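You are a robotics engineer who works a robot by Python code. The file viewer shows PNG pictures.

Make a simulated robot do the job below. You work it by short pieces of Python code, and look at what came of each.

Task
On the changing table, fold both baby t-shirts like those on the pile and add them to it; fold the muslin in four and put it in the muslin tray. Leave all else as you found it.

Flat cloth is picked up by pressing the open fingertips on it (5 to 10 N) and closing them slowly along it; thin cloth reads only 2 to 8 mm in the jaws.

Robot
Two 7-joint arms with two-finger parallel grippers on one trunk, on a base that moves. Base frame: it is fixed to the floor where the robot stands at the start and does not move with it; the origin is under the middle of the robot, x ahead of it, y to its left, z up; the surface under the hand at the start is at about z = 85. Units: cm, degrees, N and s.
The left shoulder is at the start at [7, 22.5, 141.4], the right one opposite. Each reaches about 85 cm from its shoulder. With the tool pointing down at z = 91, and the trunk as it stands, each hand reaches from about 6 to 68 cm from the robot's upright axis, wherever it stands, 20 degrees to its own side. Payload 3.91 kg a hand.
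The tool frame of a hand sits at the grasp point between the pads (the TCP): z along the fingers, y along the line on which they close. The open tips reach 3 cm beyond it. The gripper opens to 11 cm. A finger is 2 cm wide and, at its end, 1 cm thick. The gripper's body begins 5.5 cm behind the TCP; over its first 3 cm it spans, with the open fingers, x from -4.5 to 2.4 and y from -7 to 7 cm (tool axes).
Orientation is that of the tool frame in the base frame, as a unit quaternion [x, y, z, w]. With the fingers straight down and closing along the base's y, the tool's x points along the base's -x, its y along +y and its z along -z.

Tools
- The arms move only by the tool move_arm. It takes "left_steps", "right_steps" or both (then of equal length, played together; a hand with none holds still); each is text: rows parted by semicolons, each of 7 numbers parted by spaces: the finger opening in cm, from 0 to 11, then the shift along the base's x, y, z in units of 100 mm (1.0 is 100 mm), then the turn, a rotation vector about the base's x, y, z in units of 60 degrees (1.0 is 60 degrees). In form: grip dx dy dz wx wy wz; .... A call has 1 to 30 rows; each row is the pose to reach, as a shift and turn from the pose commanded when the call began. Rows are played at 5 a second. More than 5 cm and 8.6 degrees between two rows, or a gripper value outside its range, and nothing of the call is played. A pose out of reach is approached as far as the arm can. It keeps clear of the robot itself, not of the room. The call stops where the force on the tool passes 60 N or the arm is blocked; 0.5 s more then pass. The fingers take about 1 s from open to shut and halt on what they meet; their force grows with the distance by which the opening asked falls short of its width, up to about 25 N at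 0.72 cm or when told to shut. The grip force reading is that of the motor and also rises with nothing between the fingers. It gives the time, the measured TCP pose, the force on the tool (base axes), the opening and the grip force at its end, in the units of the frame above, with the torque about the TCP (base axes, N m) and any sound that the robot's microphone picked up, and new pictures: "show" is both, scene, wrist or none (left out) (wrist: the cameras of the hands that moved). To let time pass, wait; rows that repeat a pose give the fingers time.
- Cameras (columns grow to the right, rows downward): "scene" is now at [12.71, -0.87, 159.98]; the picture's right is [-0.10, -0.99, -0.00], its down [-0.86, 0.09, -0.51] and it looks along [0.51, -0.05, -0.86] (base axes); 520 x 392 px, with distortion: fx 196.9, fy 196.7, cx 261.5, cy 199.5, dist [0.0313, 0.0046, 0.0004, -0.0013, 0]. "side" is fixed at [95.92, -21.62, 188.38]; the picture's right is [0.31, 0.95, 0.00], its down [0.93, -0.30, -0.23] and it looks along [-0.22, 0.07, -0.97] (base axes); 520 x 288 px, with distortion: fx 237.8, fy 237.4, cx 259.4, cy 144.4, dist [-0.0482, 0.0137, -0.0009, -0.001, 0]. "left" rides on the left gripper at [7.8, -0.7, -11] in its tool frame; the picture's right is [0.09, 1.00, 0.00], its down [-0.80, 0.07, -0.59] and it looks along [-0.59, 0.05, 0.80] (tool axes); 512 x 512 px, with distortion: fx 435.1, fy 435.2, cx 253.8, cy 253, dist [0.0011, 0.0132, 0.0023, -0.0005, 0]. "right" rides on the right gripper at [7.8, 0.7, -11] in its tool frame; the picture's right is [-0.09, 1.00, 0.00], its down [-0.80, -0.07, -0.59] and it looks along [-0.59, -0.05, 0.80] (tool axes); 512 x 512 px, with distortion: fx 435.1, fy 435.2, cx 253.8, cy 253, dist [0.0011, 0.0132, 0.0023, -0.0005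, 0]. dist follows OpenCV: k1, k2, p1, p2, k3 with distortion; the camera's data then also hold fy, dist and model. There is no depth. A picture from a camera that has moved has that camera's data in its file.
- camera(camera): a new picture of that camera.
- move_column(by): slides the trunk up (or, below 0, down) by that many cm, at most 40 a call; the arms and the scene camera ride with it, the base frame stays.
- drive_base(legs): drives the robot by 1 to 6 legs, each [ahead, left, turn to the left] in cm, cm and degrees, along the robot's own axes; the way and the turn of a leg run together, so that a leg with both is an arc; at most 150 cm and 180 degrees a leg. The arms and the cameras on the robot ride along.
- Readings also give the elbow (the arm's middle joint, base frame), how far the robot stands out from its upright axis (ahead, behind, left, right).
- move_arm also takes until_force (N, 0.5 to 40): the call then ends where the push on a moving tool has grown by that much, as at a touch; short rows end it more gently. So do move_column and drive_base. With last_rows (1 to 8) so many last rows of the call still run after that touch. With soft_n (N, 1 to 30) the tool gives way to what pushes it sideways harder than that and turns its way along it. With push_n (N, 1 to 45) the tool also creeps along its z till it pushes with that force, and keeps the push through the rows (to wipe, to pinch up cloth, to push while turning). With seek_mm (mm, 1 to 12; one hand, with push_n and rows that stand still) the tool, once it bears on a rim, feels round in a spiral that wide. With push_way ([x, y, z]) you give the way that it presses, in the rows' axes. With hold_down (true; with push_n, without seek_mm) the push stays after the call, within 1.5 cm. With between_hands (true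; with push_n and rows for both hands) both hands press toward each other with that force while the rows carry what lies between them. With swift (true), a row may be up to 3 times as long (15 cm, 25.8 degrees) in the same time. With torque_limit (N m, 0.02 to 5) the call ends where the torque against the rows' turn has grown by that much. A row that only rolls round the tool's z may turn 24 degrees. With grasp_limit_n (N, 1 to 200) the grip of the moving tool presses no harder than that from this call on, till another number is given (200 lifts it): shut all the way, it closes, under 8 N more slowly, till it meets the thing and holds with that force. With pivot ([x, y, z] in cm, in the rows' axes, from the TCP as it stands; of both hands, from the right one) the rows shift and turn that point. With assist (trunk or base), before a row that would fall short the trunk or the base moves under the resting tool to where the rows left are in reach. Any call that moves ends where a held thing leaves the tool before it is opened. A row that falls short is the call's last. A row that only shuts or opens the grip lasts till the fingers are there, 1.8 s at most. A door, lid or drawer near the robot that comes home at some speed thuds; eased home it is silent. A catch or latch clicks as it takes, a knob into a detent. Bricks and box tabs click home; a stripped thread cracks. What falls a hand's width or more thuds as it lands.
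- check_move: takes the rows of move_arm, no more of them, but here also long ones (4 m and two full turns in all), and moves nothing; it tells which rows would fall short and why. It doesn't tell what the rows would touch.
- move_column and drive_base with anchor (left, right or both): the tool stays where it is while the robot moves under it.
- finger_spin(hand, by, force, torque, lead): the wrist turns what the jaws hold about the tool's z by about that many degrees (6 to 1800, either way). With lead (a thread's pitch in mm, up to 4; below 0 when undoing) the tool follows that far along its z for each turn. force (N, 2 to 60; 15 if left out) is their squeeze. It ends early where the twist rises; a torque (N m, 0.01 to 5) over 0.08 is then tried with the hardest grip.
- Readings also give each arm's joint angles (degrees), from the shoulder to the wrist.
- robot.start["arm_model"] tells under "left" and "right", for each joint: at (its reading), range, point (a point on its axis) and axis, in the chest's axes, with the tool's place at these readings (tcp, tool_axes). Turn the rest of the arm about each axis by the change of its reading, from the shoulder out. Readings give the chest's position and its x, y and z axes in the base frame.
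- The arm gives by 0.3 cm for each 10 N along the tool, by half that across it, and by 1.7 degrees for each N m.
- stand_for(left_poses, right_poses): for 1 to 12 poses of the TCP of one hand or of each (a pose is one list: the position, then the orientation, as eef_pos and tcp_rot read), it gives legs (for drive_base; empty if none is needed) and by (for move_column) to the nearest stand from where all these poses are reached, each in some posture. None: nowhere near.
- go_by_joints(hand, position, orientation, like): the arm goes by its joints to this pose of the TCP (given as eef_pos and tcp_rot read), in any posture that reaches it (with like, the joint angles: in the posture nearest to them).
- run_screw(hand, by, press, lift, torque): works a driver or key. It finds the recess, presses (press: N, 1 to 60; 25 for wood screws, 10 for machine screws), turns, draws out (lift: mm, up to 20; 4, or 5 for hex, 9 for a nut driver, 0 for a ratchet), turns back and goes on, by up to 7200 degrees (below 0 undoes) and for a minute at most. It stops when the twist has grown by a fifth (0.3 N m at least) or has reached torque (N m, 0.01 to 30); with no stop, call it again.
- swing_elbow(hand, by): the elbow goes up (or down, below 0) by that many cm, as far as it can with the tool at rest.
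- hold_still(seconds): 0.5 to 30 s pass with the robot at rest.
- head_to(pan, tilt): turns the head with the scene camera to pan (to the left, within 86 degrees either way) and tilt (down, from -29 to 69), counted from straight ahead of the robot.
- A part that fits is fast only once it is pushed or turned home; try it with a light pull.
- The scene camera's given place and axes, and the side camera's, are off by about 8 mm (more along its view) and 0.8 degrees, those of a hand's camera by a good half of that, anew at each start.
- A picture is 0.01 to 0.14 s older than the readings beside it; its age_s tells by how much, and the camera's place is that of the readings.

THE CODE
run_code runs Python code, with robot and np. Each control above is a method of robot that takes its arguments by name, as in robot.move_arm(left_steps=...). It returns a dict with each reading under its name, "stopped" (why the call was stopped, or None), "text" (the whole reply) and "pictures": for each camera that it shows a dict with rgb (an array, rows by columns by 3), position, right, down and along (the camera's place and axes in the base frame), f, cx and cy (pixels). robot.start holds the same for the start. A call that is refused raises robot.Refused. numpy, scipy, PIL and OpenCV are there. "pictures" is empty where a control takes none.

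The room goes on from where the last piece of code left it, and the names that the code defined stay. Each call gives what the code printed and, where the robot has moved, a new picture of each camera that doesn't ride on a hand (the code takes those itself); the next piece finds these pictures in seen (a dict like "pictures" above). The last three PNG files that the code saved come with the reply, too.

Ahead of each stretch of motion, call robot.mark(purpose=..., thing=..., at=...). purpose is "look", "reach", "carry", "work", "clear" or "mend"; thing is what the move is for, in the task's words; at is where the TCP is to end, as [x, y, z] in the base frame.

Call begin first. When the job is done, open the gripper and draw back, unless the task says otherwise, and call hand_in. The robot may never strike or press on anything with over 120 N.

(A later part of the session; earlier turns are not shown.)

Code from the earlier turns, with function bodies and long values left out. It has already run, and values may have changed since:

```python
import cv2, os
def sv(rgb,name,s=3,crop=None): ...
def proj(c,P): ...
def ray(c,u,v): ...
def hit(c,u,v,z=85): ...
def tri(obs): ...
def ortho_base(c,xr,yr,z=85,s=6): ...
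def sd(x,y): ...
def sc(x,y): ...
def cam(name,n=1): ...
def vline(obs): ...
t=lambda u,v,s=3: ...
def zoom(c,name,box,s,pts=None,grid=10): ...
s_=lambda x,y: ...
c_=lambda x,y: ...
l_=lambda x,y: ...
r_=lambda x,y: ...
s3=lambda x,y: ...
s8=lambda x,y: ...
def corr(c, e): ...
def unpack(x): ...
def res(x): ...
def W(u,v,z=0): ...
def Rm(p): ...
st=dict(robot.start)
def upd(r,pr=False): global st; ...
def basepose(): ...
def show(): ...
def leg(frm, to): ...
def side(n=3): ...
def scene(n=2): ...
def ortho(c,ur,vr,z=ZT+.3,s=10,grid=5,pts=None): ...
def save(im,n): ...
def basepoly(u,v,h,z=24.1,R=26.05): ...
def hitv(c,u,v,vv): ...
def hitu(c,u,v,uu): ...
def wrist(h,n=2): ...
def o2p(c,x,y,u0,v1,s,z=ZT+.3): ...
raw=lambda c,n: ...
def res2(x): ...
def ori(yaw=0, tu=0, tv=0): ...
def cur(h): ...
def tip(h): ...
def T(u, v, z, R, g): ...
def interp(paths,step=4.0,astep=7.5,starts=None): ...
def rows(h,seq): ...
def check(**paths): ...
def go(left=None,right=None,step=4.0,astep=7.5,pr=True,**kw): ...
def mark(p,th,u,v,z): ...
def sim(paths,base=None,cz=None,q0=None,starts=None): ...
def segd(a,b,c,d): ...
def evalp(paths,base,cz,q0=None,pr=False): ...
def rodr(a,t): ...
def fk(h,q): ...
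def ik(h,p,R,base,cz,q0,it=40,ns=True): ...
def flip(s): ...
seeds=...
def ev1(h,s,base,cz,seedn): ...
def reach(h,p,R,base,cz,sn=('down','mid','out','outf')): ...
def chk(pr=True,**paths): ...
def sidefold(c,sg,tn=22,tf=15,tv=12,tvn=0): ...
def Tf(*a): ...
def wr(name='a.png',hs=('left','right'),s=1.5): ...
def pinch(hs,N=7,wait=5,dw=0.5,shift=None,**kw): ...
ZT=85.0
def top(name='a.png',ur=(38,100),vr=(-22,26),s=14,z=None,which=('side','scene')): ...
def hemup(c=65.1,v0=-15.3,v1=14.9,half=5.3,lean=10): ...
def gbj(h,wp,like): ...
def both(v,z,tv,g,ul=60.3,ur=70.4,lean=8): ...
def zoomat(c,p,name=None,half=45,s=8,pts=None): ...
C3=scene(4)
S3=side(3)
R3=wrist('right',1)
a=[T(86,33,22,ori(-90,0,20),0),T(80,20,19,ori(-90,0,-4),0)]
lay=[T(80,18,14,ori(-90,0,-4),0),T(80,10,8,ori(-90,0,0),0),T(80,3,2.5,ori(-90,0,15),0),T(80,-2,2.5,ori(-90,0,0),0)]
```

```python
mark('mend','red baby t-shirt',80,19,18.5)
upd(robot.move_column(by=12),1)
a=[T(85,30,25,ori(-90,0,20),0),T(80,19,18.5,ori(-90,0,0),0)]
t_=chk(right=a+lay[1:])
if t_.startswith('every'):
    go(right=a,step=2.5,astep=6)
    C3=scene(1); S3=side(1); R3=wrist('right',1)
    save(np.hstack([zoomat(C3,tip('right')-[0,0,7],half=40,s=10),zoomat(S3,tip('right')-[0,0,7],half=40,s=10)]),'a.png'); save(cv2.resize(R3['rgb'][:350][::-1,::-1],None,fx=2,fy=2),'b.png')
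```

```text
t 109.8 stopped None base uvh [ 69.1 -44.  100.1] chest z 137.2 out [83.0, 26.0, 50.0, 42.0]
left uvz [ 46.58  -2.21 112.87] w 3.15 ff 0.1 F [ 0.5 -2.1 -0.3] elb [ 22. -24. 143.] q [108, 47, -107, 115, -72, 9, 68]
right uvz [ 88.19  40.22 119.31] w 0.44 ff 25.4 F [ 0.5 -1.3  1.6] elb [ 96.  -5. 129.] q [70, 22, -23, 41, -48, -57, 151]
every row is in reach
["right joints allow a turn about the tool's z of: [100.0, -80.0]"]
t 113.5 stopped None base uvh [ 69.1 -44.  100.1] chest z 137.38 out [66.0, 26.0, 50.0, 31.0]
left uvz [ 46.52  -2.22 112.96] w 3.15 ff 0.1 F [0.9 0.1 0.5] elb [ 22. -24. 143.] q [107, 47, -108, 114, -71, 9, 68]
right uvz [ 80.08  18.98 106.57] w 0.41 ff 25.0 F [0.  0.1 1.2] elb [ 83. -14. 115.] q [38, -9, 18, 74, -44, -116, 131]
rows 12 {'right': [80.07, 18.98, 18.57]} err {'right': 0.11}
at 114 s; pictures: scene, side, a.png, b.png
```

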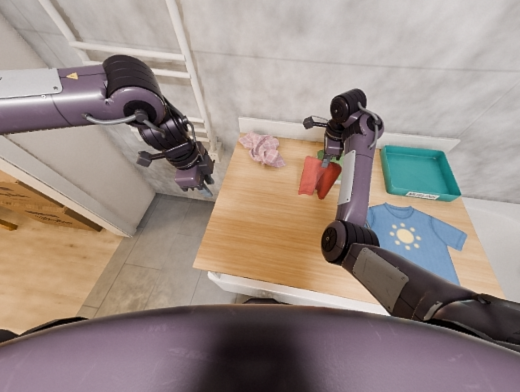

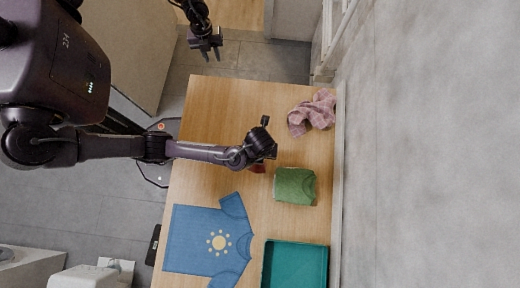

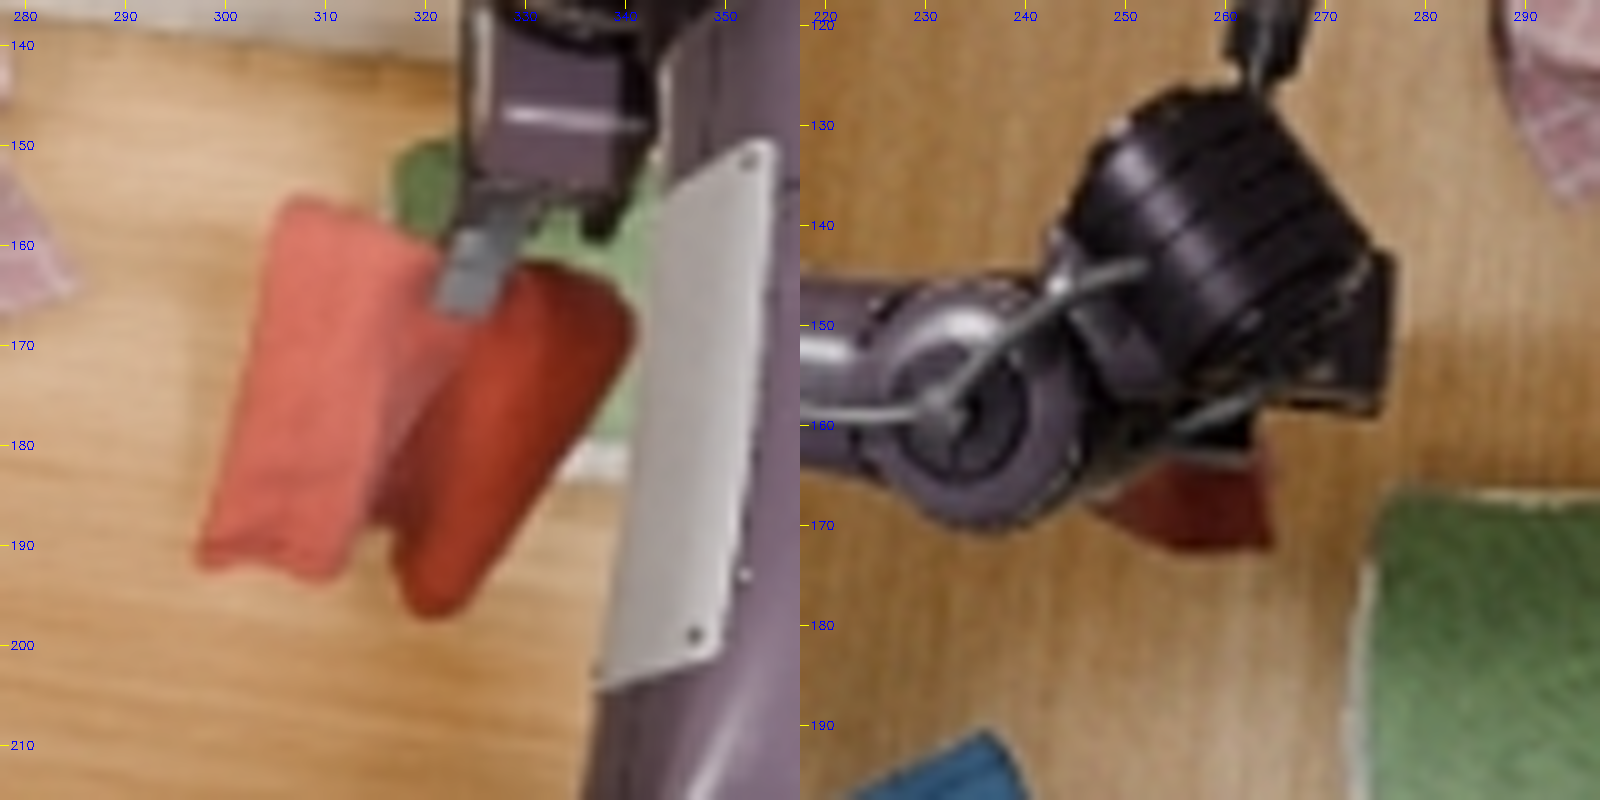

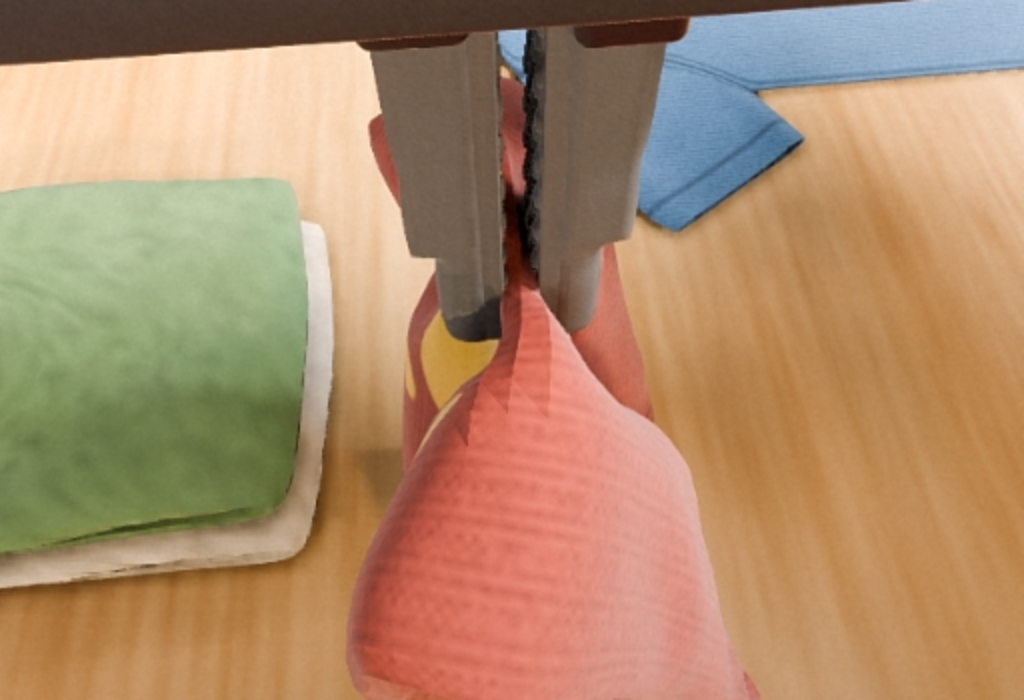

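```python
lay=[T(80,17,14.5,ori(-90,0,0),0),T(80,11,9.5,ori(-90,0,5),0),T(80,4,4.5,ori(-90,0,16),0),T(80,-2,2.0,ori(-90,0,28),0)]
t_=chk(right=lay)
if t_.startswith('every'):
    mark('mend','red baby t-shirt',80,-2,2)
    go(right=lay,step=2)
    R3,=wr('b.png',hs=('right',),s=2); cs=top(ur=(62,100),vr=(-12,25),s=20,z=ZT+1.5)
```

```text
every row is in reach
["right joints allow a turn about the tool's z of: [100.0, -360.0]"]
t 121.4 stopped None base uvh [ 69.1 -44.  100.1] chest z 137.34 out [50.0, 26.0, 50.0, 49.0]
left uvz [ 46.58  -2.2  112.98] w 3.15 ff 0.2 F [ 0.5 -0.9 -0.6] elb [ 22. -24. 143.] q [107, 47, -108, 114, -71, 9, 68]
right uvz [79.97 -3.47 89.6 ] w 0.41 ff 24.4 F [1.5 0.3 2.4] elb [109. -32. 114.] q [-10, 42, -42, 117, 7, -66, 149]
rows 17 {'right': [79.96, -2.07, 1.95]} err {'right': 0.09}
at 121 s; pictures: scene, side, b.png, a.png
```

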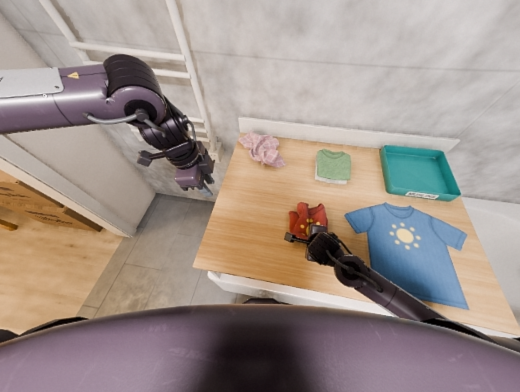

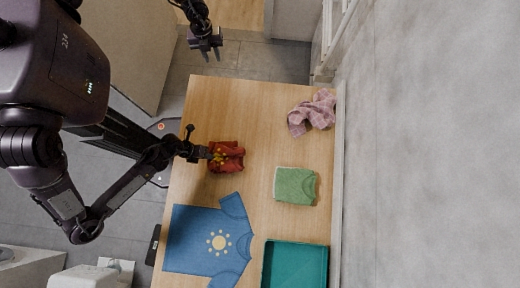

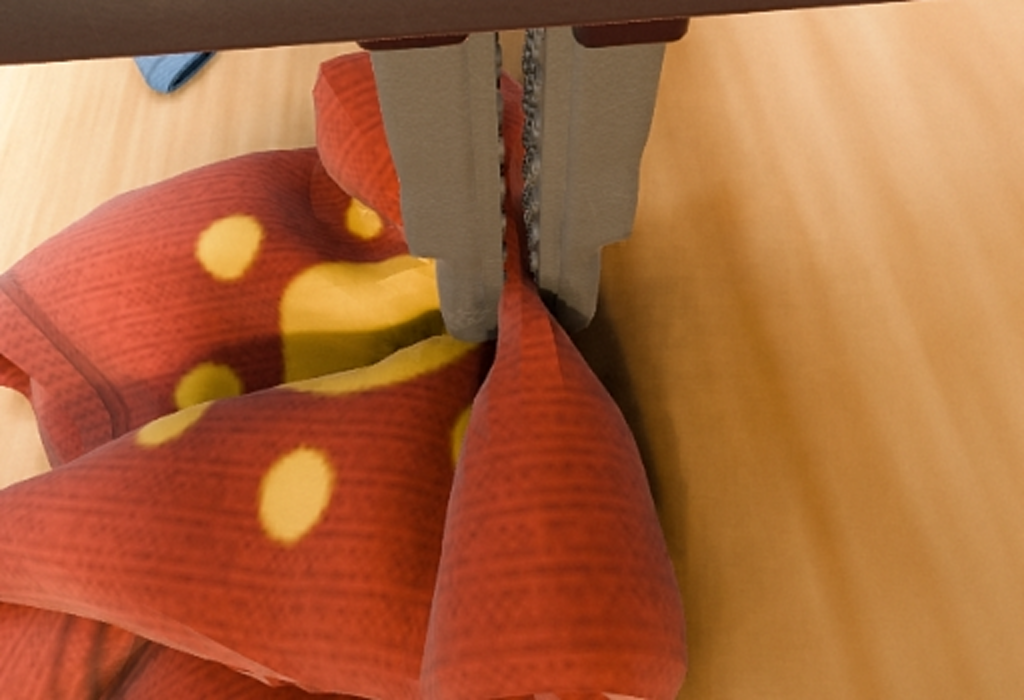

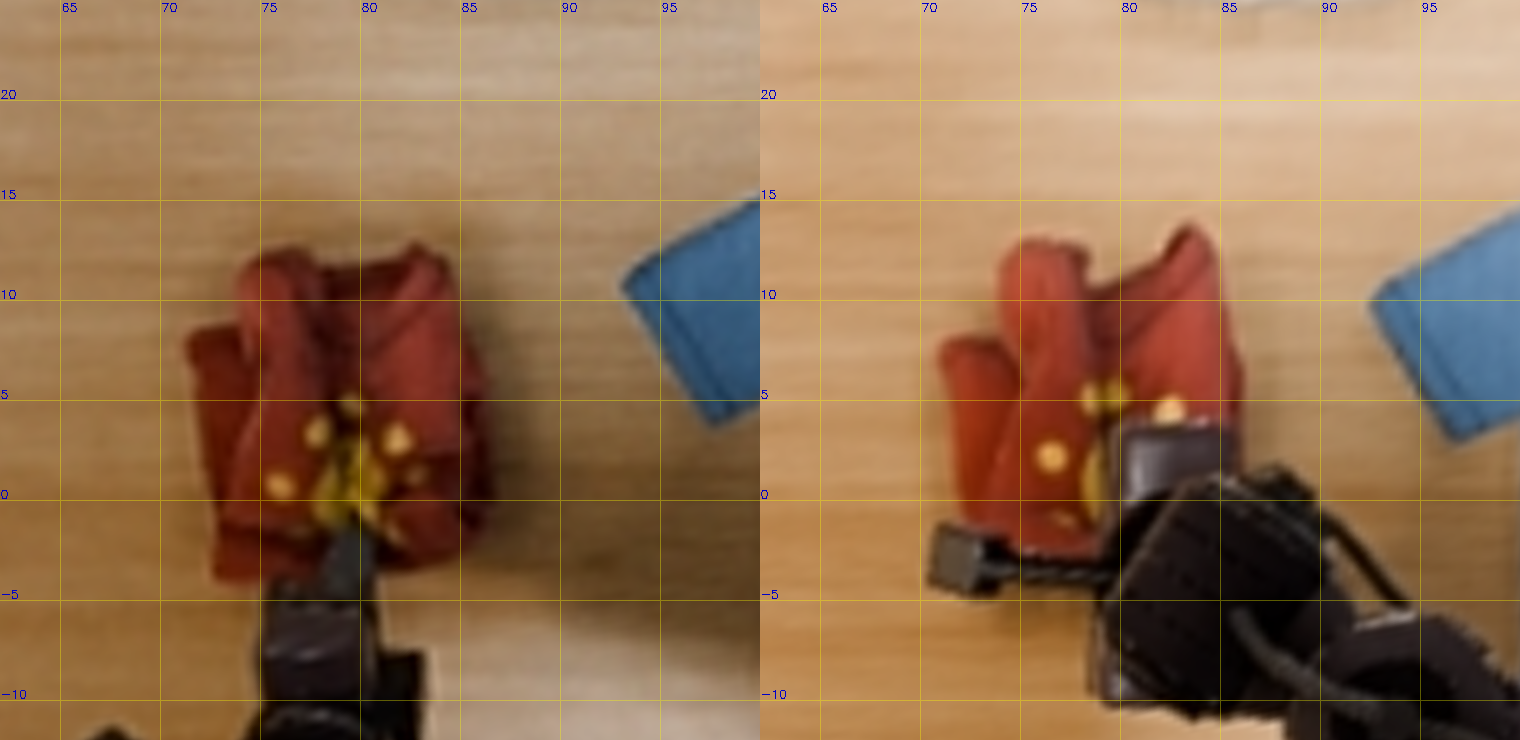

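```python
a=[T(80,-2.1,2.3,ori(-90,0,24),1.5),T(80,-2.3,2.6,ori(-90,0,12),3.4),T(80,-3.2,1.9,ori(-90,0,0),3.4),T(80,-7.5,1.8,ori(-90,0,0),3.4),T(82,-10,9,ori(-90,0,8),3.4)]
t_=chk(right=a)
if t_.startswith('every'):
    mark('mend','red baby t-shirt',82,-10,9)
    go(right=a,step=1.8)
    R3,=wr('b.png',hs=('right',),s=2); cs=top(ur=(62,100),vr=(-12,25),s=20,z=ZT+1.5)
```

```text
every row is in reach
["right joints allow a turn about the tool's z of: [90.0, -70.0]"]
t 124.5 stopped None base uvh [ 69.1 -44.  100.1] chest z 137.43 out [50.0, 26.0, 50.0, 28.0]
left uvz [ 46.52  -2.24 112.99] w 3.15 ff 0.1 F [-0.8 -1.   1.1] elb [ 22. -24. 143.] q [107, 47, -108, 114, -71, 9, 67]
right uvz [ 81.92 -10.4   97.02] w 3.4 ff 0.2 F [ 0.8 -1.4  0.4] elb [ 92. -47. 111.] q [-31, 0, -2, 133, -29, -94, 130]
rows 13 {'right': [81.92, -9.98, 9.05]} err {'right': 0.1}
at 124 s; pictures: scene, side, b.png, a.png
```

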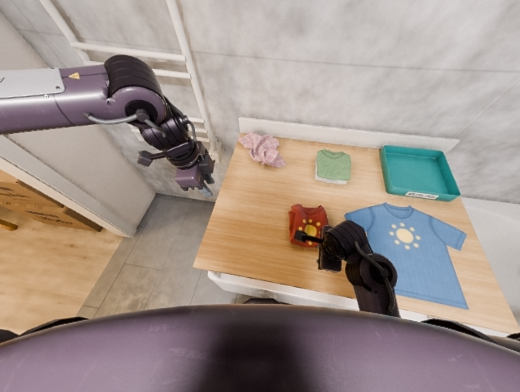

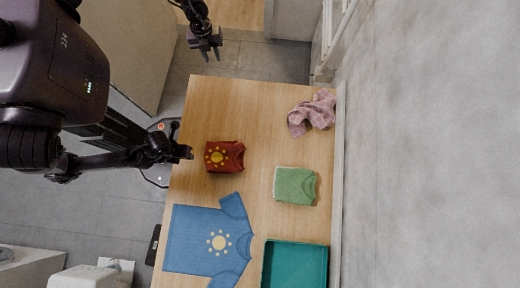

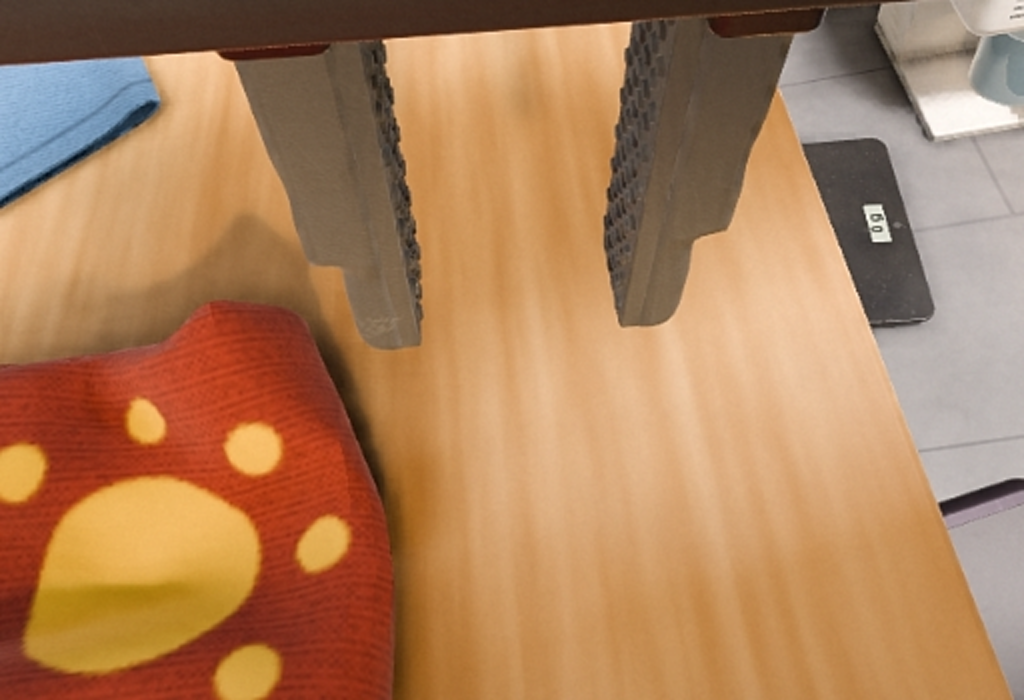

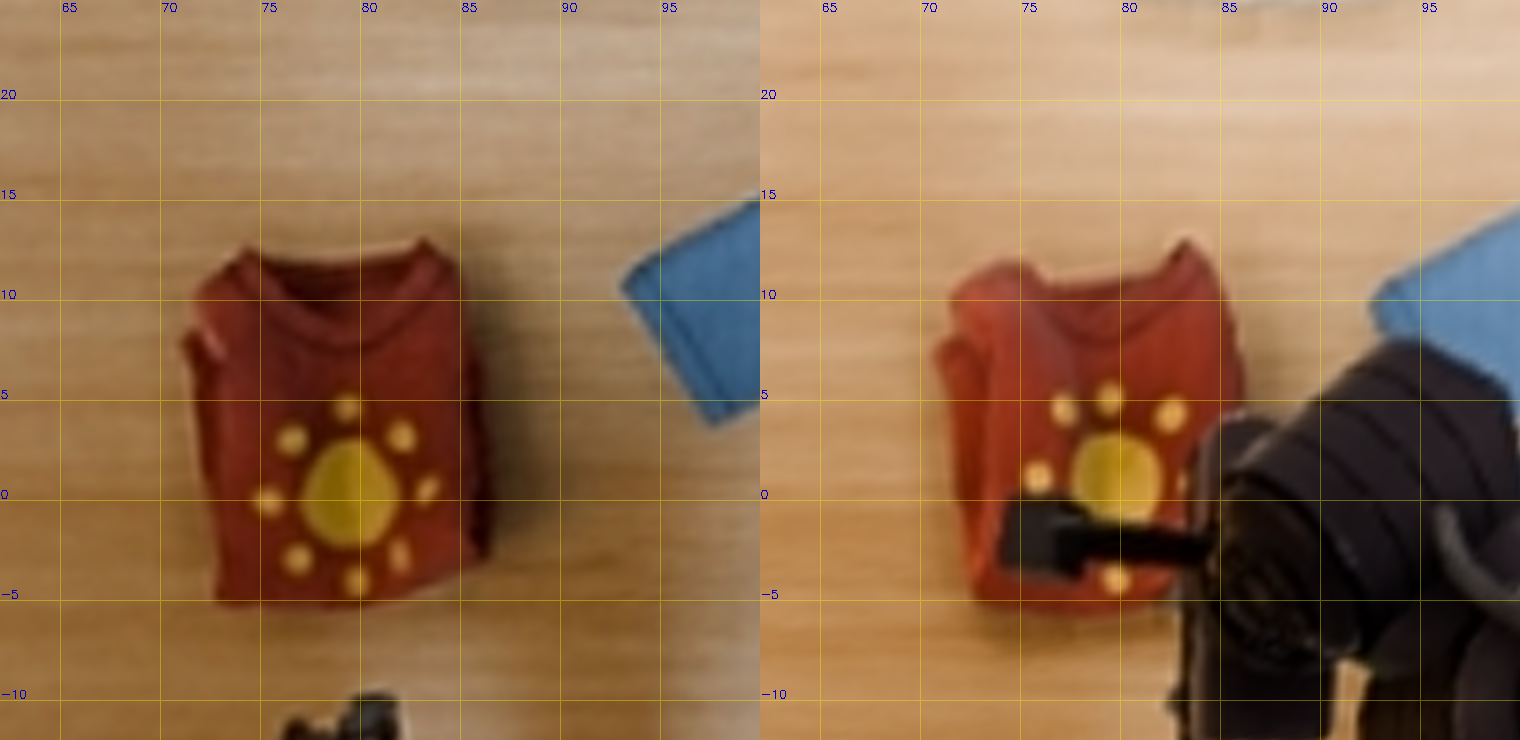

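```python
def two(uc,half,v,z,tv,g,lean=12,dv=0): return T(uc-half,v-dv,z,ori(-90,lean,tv),g),T(uc+half,v+dv,z,ori(90,-lean,tv),g)
ws=[two(79.7,4.5,-3.5,4,8,4),two(79.7,4.5,-3.5,.8,8,4),two(80.5,4.7,4,13,10,0),two(84,4.7,18,21,22,0),two(88.2,4.7,33,21,36,0),two(88.2,4.7,41,18,43,0),two(88.2,4.7,36,12,40,0),two(88.2,4.7,29,5.5,33,0),two(88.2,4.7,25,5.5,5,0)]
for b in [(85,-43.5,90),(87,-43.5,90),(88,-43.5,92)]:
    for cz in (118,124,130):
        print(b,cz,evalp({'left':[w[0] for w in ws],'right':[w[1] for w in ws]},b,cz,q0={'left':seeds['o90'],'right':seeds['o90']}))
evalp({'left':[w[0] for w in ws],'right':[w[1] for w in ws]},(87,-43.5,90),126,q0={'left':seeds['o90'],'right':seeds['o90']},pr=True)
```

```text
(85, -43.5, 90) 118 (0.0, 9, 121, 10)
(85, -43.5, 90) 124 (0.0, 9, 123, 10)
(85, -43.5, 90) 130 (0.3, 2, 125, 10)
(87, -43.5, 90) 118 (0.0, 14, 121, 10)
(87, -43.5, 90) 124 (0.0, 15, 123, 10)
(87, -43.5, 90) 130 (0.0, 6, 125, 10)
(88, -43.5, 92) 118 (0.0, 10, 121, 10)
(88, -43.5, 92) 124 (0.0, 9, 123, 10)
(88, -43.5, 92) 130 (0.3, 2, 125, 10)
l [75. -4. 92.] err 0.0 [  92   49 -111  122  -59  -12   69] elb [ 43. -15. 126.] wr [ 71.  -7. 110.]
r [85. -4. 92.] err 0.0 [  93   19 -110  110  -59  -12   88] elb [117.  -7. 127.] wr [ 89.  -7. 110.]
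l [75. -4. 89.] err 0.0 [  88   48 -113  119  -55  -15   65] elb [ 43. -15. 125.] wr [ 71.  -7. 107.]
r [85. -4. 89.] err 0.0 [  89   18 -112  107  -56  -14   86] elb [117.  -7. 125.] wr [ 89.  -7. 107.]
l [ 75.   3. 101.] err 0.0 [ 110   43 -114  114  -60    4   71] elb [ 45. -14. 133.] wr [ 71.   0. 119.]
r [ 86.   3. 101.] err 0.0 [ 108   20 -110  104  -59    4   85] elb [118.  -9. 134.] wr [ 90.   0. 119.]
l [ 79.  17. 109.] err 0.0 [ 114   29 -112   90  -59    7   64] elb [ 52. -11. 136.] wr [ 75.  10. 126.]
r [ 89.  17. 109.] err 0.0 [ 114   19 -112   86  -58    8   70] elb [118. -10. 137.] wr [ 93.  10. 126.]
l [ 83.  31. 108.] err 0.0 [ 105    9 -116   55  -46    5   54] elb [ 61.  -7. 133.] wr [ 79.  20. 123.]
r [ 93.  31. 108.] err 0.0 [ 106   13 -118   59  -44    6   55] elb [114.  -8. 134.] wr [ 97.  20. 123.]
l [ 83.  39. 105.] err 0.0 [  91   -8 -125   16  -35   16   48] elb [ 70.  -7. 126.] wr [ 79.  26. 119.]
r [ 93.  39. 105.] err 0.0 [  94   -2 -122   25  -34   13   46] elb [107.  -7. 127.] wr [ 97.  26. 119.]
l [83. 34. 99.] err 0.0 [  92    5 -117   44  -35    0   48] elb [ 63.  -6. 126.] wr [ 79.  22. 113.]
r [93. 34. 99.] err 0.0 [  93    9 -119   48  -34    1   49] elb [112.  -7. 127.] wr [ 97.  22. 113.]
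l [83. 27. 93.] err 0.0 [  90   12 -116   59  -37   -5   52] elb [ 60.  -7. 125.] wr [ 79.  17. 108.]
r [93. 27. 93.] err 0.0 [  91   15 -119   62  -35   -4   52] elb [116.  -7. 126.] wr [ 97.  17. 109.]
l [83. 25. 93.] err 0.0 [  89   -9 -133   22  -53   44   50] elb [ 70.  -7. 124.] wr [ 79.  23. 112.]
r [94. 25. 93.] err 0.0 [  89   -5 -128   24  -57   40   44] elb [105.  -7. 124.] wr [ 97.  23. 112.]
at 124 s; pictures: none, as the robot has not moved
```

```python
mark('reach','red baby t-shirt',84.2,-3.3,17.5)
r=upd(robot.drive_base(legs=[leg(basepose(),(87,-43.7,90))]),1); print(r['text'].splitlines()[-1])
wl,wr_=two(79.7,4.5,-3.6,18,8,4.3,dv=0.3)
q,e,Pj=ik('right',wr_[0],wr_[1],basepose(),st['chest position'][2],seeds['o90'],it=60); print(q.round(),e,Pj[3].round())
gbj('right',wr_,q)
t_=chk(left=[wl])
cs=top(ur=(62,100),vr=(-12,25),s=20,z=ZT+1.5)
```

```text
t 128.4 stopped stopped in leg 1: the robot was blocked (the scanner: something stands in the base's way); the commanded pose is now the measured one base uvh [ 73.2 -44.   97.9] chest z 137.42 out [50.0, 26.0, 50.0, 28.0]
left uvz [ 52.14  -1.12 112.97] w 3.15 ff 0.1 F [-0.1 -1.8 -0.3] elb [ 27. -22. 143.] q [107, 47, -108, 114, -71, 9, 67]
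right uvz [ 87.24 -10.63  96.98] w 3.4 ff 0.0 F [ 1.7 -0.   1.1] elb [ 96. -47. 111.] q [-31, 0, -2, 132, -29, -94, 130]
stopped in leg 1: the robot was blocked (the scanner: something stands in the base's way); the commanded pose is now the measured one
[ 100.   60. -115.  129.  -60.  -11.   73.] 0.006803477886357518 [117. -14. 140.]
t 133.2 stopped None base uvh [ 73.2 -44.   97.9] chest z 137.39 out [50.0, 26.0, 50.0, 55.0]
left uvz [ 52.2   -1.11 112.98] w 3.15 ff 0.0 F [-0.3  0.2  2.1] elb [ 27. -22. 143.] q [107, 47, -108, 114, -71, 9, 68]
right uvz [ 84.86  -3.65 105.82] w 3.4 ff 0.0 F [ 0.2 -0.2  2.5] elb [117. -14. 139.] q [97, 61, -111, 130, -62, -12, 73]
every row is in reach
at 133 s; pictures: scene, side, a.png
```

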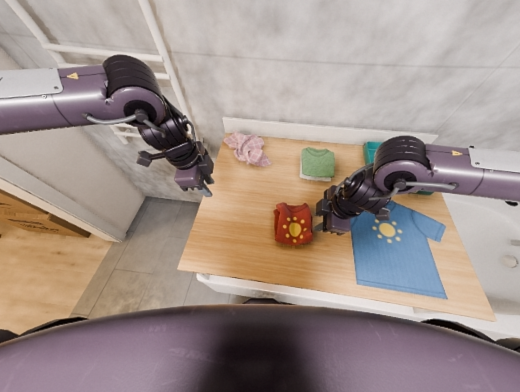

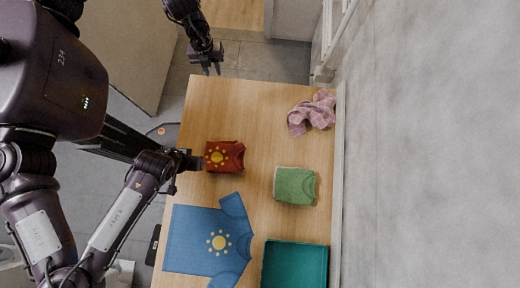

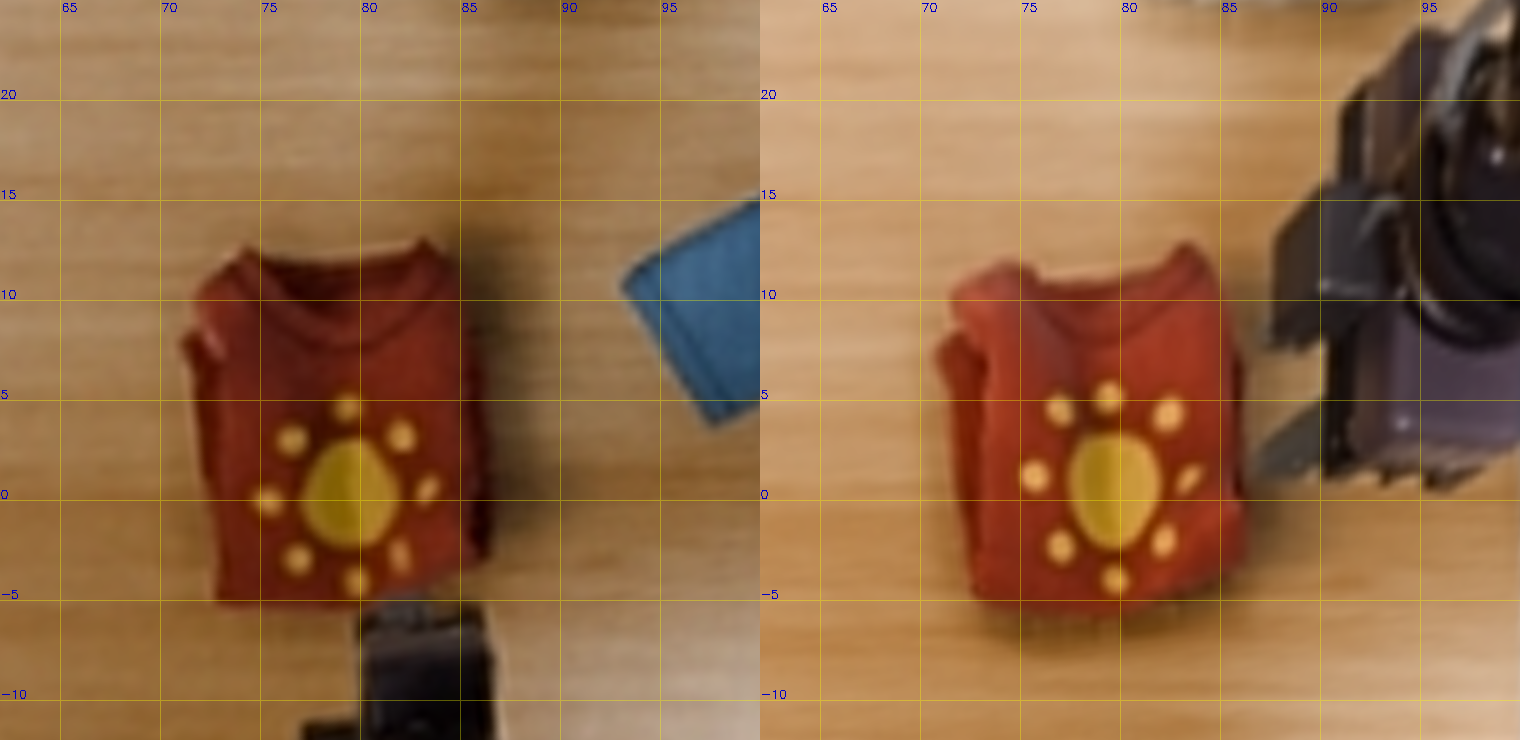

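```python
r=upd(robot.drive_base(legs=[leg(basepose(),(87,-44.9,90))],anchor='right'),1); print(r['text'].splitlines()[-1])
t_=chk(left=[wl],right=[wr_])
```

```text
t 136.7 stopped None base uvh [ 86.8 -44.5  89.6] chest z 137.46 out [50.0, 26.0, 50.0, 37.0]
left uvz [ 72.03   0.44 112.95] w 3.15 ff 0.1 F [-1.1 -3.5  2. ] elb [ 44. -16. 143.] q [107, 47, -108, 114, -71, 9, 68]
right uvz [ 84.75  -3.64 105.84] w 3.4 ff 0.0 F [ 2.1 -0.2  1.3] elb [118.  -9. 138.] q [93, 20, -104, 110, -64, -9, 88]
stops so far: 1
every row is in reach
at 137 s; pictures: scene, side
```

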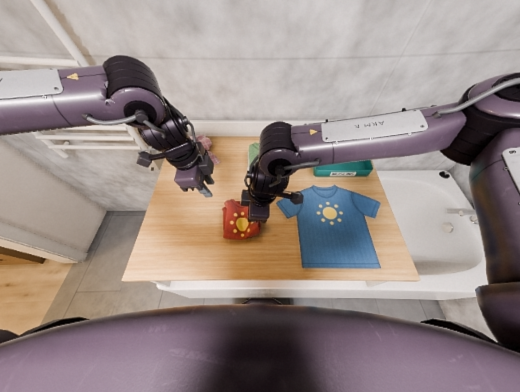

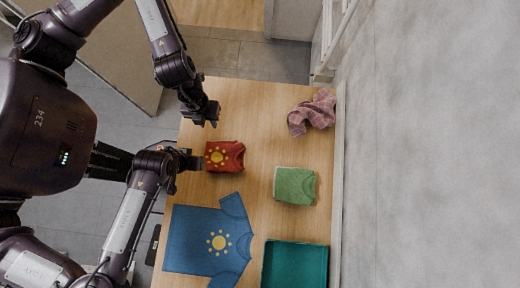

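```python
mark('reach','red baby t-shirt',84.2,-3.3,5)
go(left=[wl],right=[wr_],pr=False)
upd(robot.move_column(by=-12.5),1)
L3,R3=wr('b.png')
save(np.hstack([ortho(L3,(68,92),(-10,14),z=ZT+1.5,s=30,grid=2),ortho(R3,(68,92),(-10,14),z=ZT+1.5,s=30,grid=2)]),'c.png')
ws=[two(79.7,4.5,-3.5,.8,8,4),two(80.5,4.7,4,13,10,0),two(84,4.7,18,21,22,0),two(88.2,4.7,33,21,36,0),two(88.2,4.7,41,18,43,0),two(88.2,4.7,36,12,40,0),two(88.2,4.7,29,5.5,33,0),two(88.2,4.7,25,5.5,8,0)]
t_=chk(left=[w[0] for w in ws],right=[w[1] for w in ws])
```

```text
["left joints allow a turn about the tool's z of: [250.0, -100.0]", "right joints allow a turn about the tool's z of: [90.0, -280.0]", 'stops so far: 1']
t 140.4 stopped None base uvh [ 86.8 -44.5  89.6] chest z 125.07 out [46.0, 26.0, 51.0, 38.0]
left uvz [74.62 -4.28 93.52] w 4.26 ff 0.0 F [-0.4 -1.2  1.1] elb [ 43. -17. 127.] q [98, 49, -112, 124, -60, -9, 72]
right uvz [84.92 -3.74 93.56] w 4.3 ff 0.0 F [ 1.3 -0.2  2.4] elb [118.  -9. 126.] q [93, 20, -104, 110, -64, -10, 87]
every row is in reach
at 140 s; pictures: scene, side, b.png, c.png
```

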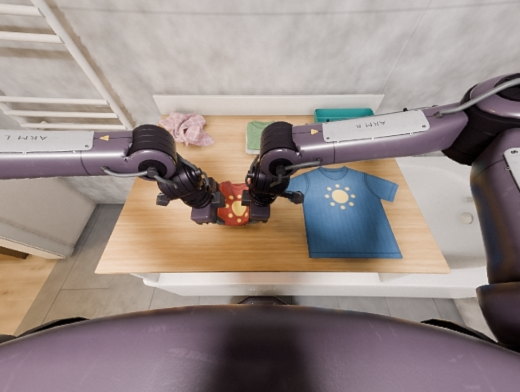

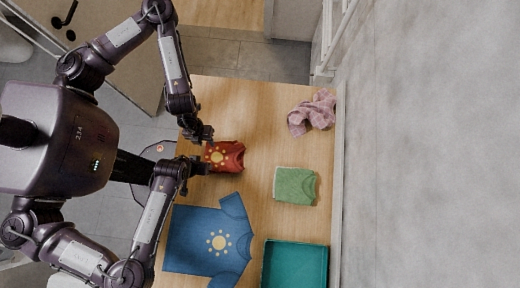

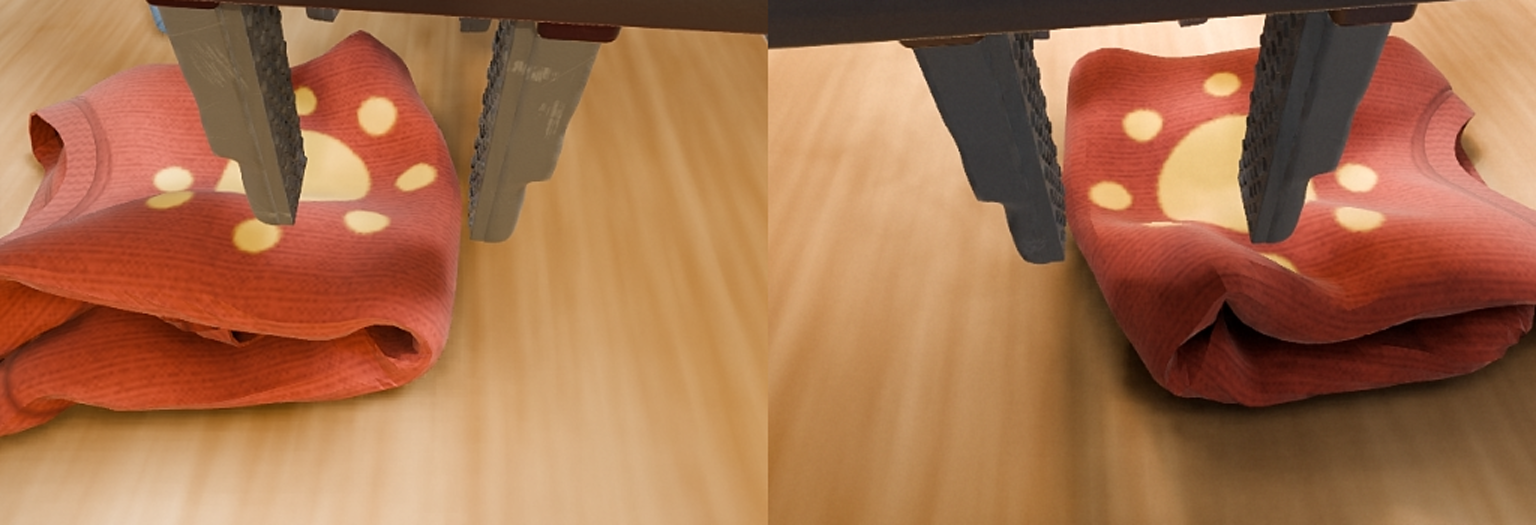

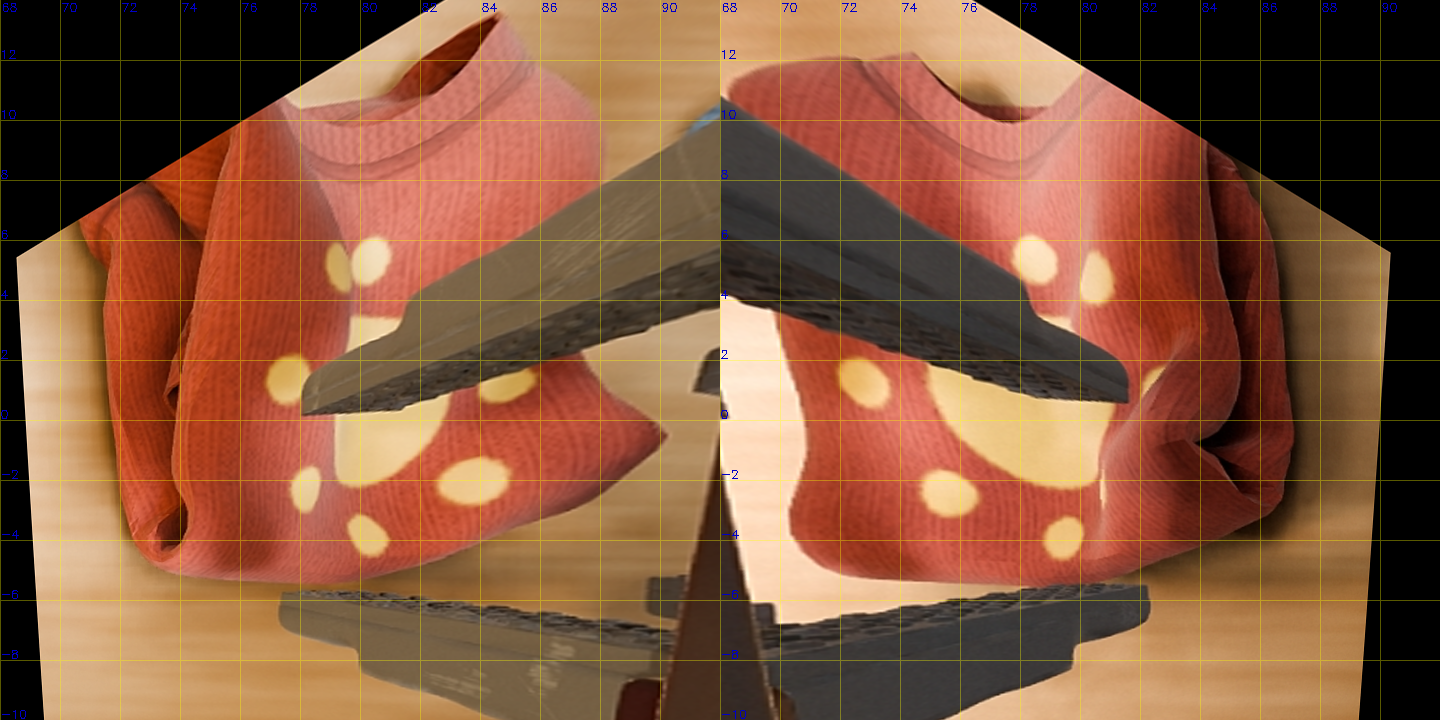

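```python
mark('reach','red baby t-shirt',84.2,-2.75,1)
a=two(79.75,4.45,-3.05,4.2,9,5.1,dv=0.3); b=two(79.75,4.45,-3.05,1.5,9,5.1,dv=0.3)
go(left=[a[0],b[0]],right=[a[1],b[1]],step=1.0,pr=False)
pinch(['left','right'],wait=4,dw=0.42,shift={'left':[0,1.9,0],'right':[0,1.9,0]})
L3,R3=wr('b.png')
```

```text
["left joints allow a turn about the tool's z of: [250.0, -110.0]", "right joints allow a turn about the tool's z of: [100.0, -280.0]", 'stops so far: 1']
["left joints allow a turn about the tool's z of: [250.0, -110.0]", "right joints allow a turn about the tool's z of: [100.0, -270.0]", 'stops so far: 1']
t 146.1 stopped None base uvh [ 86.8 -44.5  89.6] chest z 125.07 out [48.0, 26.0, 50.0, 37.0]
left uvz [74.9  -1.86 88.73] w 0.85 ff 15.6 F [-0.8 -4.1  6.9] elb [ 44. -15. 125.] q [91, 46, -113, 115, -54, -12, 65]
right uvz [84.69 -1.29 88.82] w 0.85 ff 17.6 F [ 0.4 -2.9  5.4] elb [118.  -9. 123.] q [88, 19, -108, 102, -58, -13, 79]
{'left': [75.54, -1.4, 0.83], 'right': [84.04, -0.83, 0.93]}
at 146 s; pictures: scene, side, b.png
```

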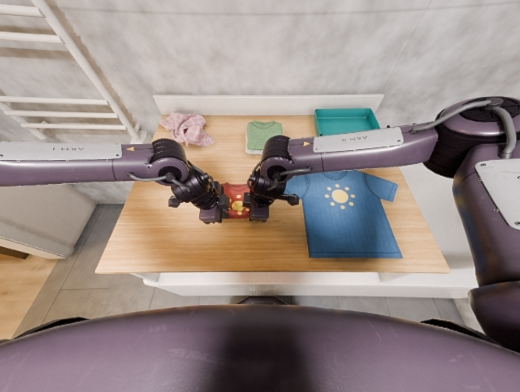

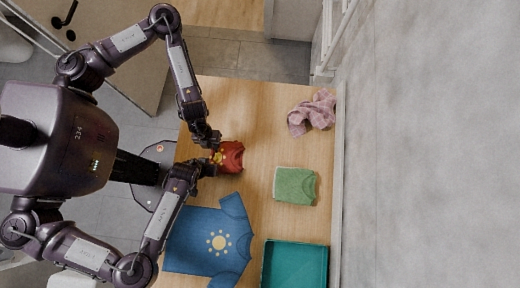

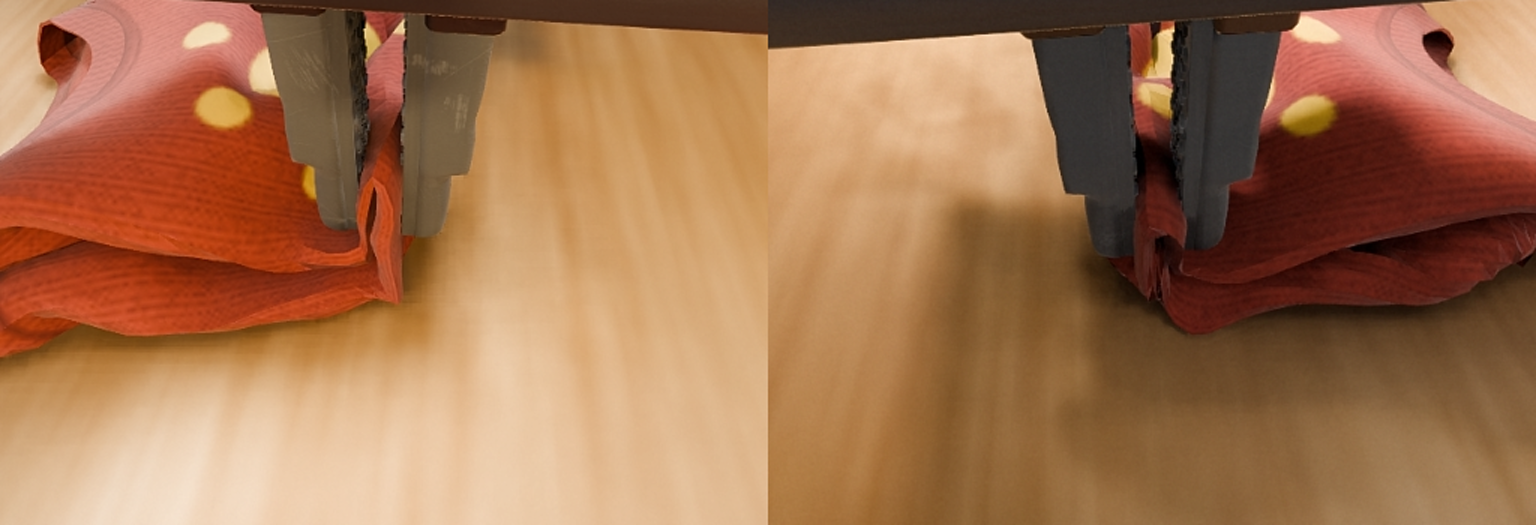

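```python
mark('carry','red baby t-shirt',92.9,29,5.5)
ws=[two(79.8,4.45,0.5,6,9,0,dv=.25),two(80.5,4.6,6,14,12,0,dv=.1),two(84,4.65,18,21.5,20,0)]
go(left=[w[0] for w in ws],right=[w[1] for w in ws],step=2.2)
def hang(p,half=40,s=10):
    C3=scene(1); S3=side(1)
    save(np.hstack([zoomat(C3,p,half=half,s=s),zoomat(S3,p,half=half,s=s)]),'a.png')
    cs=[wrist(h,1) for h in('left','right')]
    save(cv2.resize(np.hstack([c['rgb'][:350][::-1,::-1] for c in cs]),None,fx=1.5,fy=1.5,interpolation=cv2.INTER_CUBIC),'b.png'); return C3,S3,cs[0],cs[1]
C3,S3,L3,R3=hang([84,18,ZT+14])
```

```text
["left joints allow a turn about the tool's z of: [250.0, -120.0]", "right joints allow a turn about the tool's z of: [120.0, -260.0]", 'stops so far: 1']
t 149.8 stopped None base uvh [ 86.8 -44.5  89.6] chest z 124.9 out [65.0, 26.0, 43.0, 37.0]
left uvz [ 78.74  17.04 108.98] w 0.81 ff 14.5 F [ 3.4 -2.3 -0.6] elb [ 52. -12. 134.] q [110, 28, -103, 84, -67, 7, 59]
right uvz [ 89.28  17.03 109.05] w 0.83 ff 17.2 F [-0.3  0.1  1.6] elb [117. -10. 133.] q [108, 19, -100, 78, -69, 5, 62]
rows 15 {'left': [79.35, 18.06, 21.23], 'right': [88.69, 18.05, 21.29]} err {'left': 0.28, 'right': 0.21}
at 151 s; pictures: scene, side, a.png, b.png
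```

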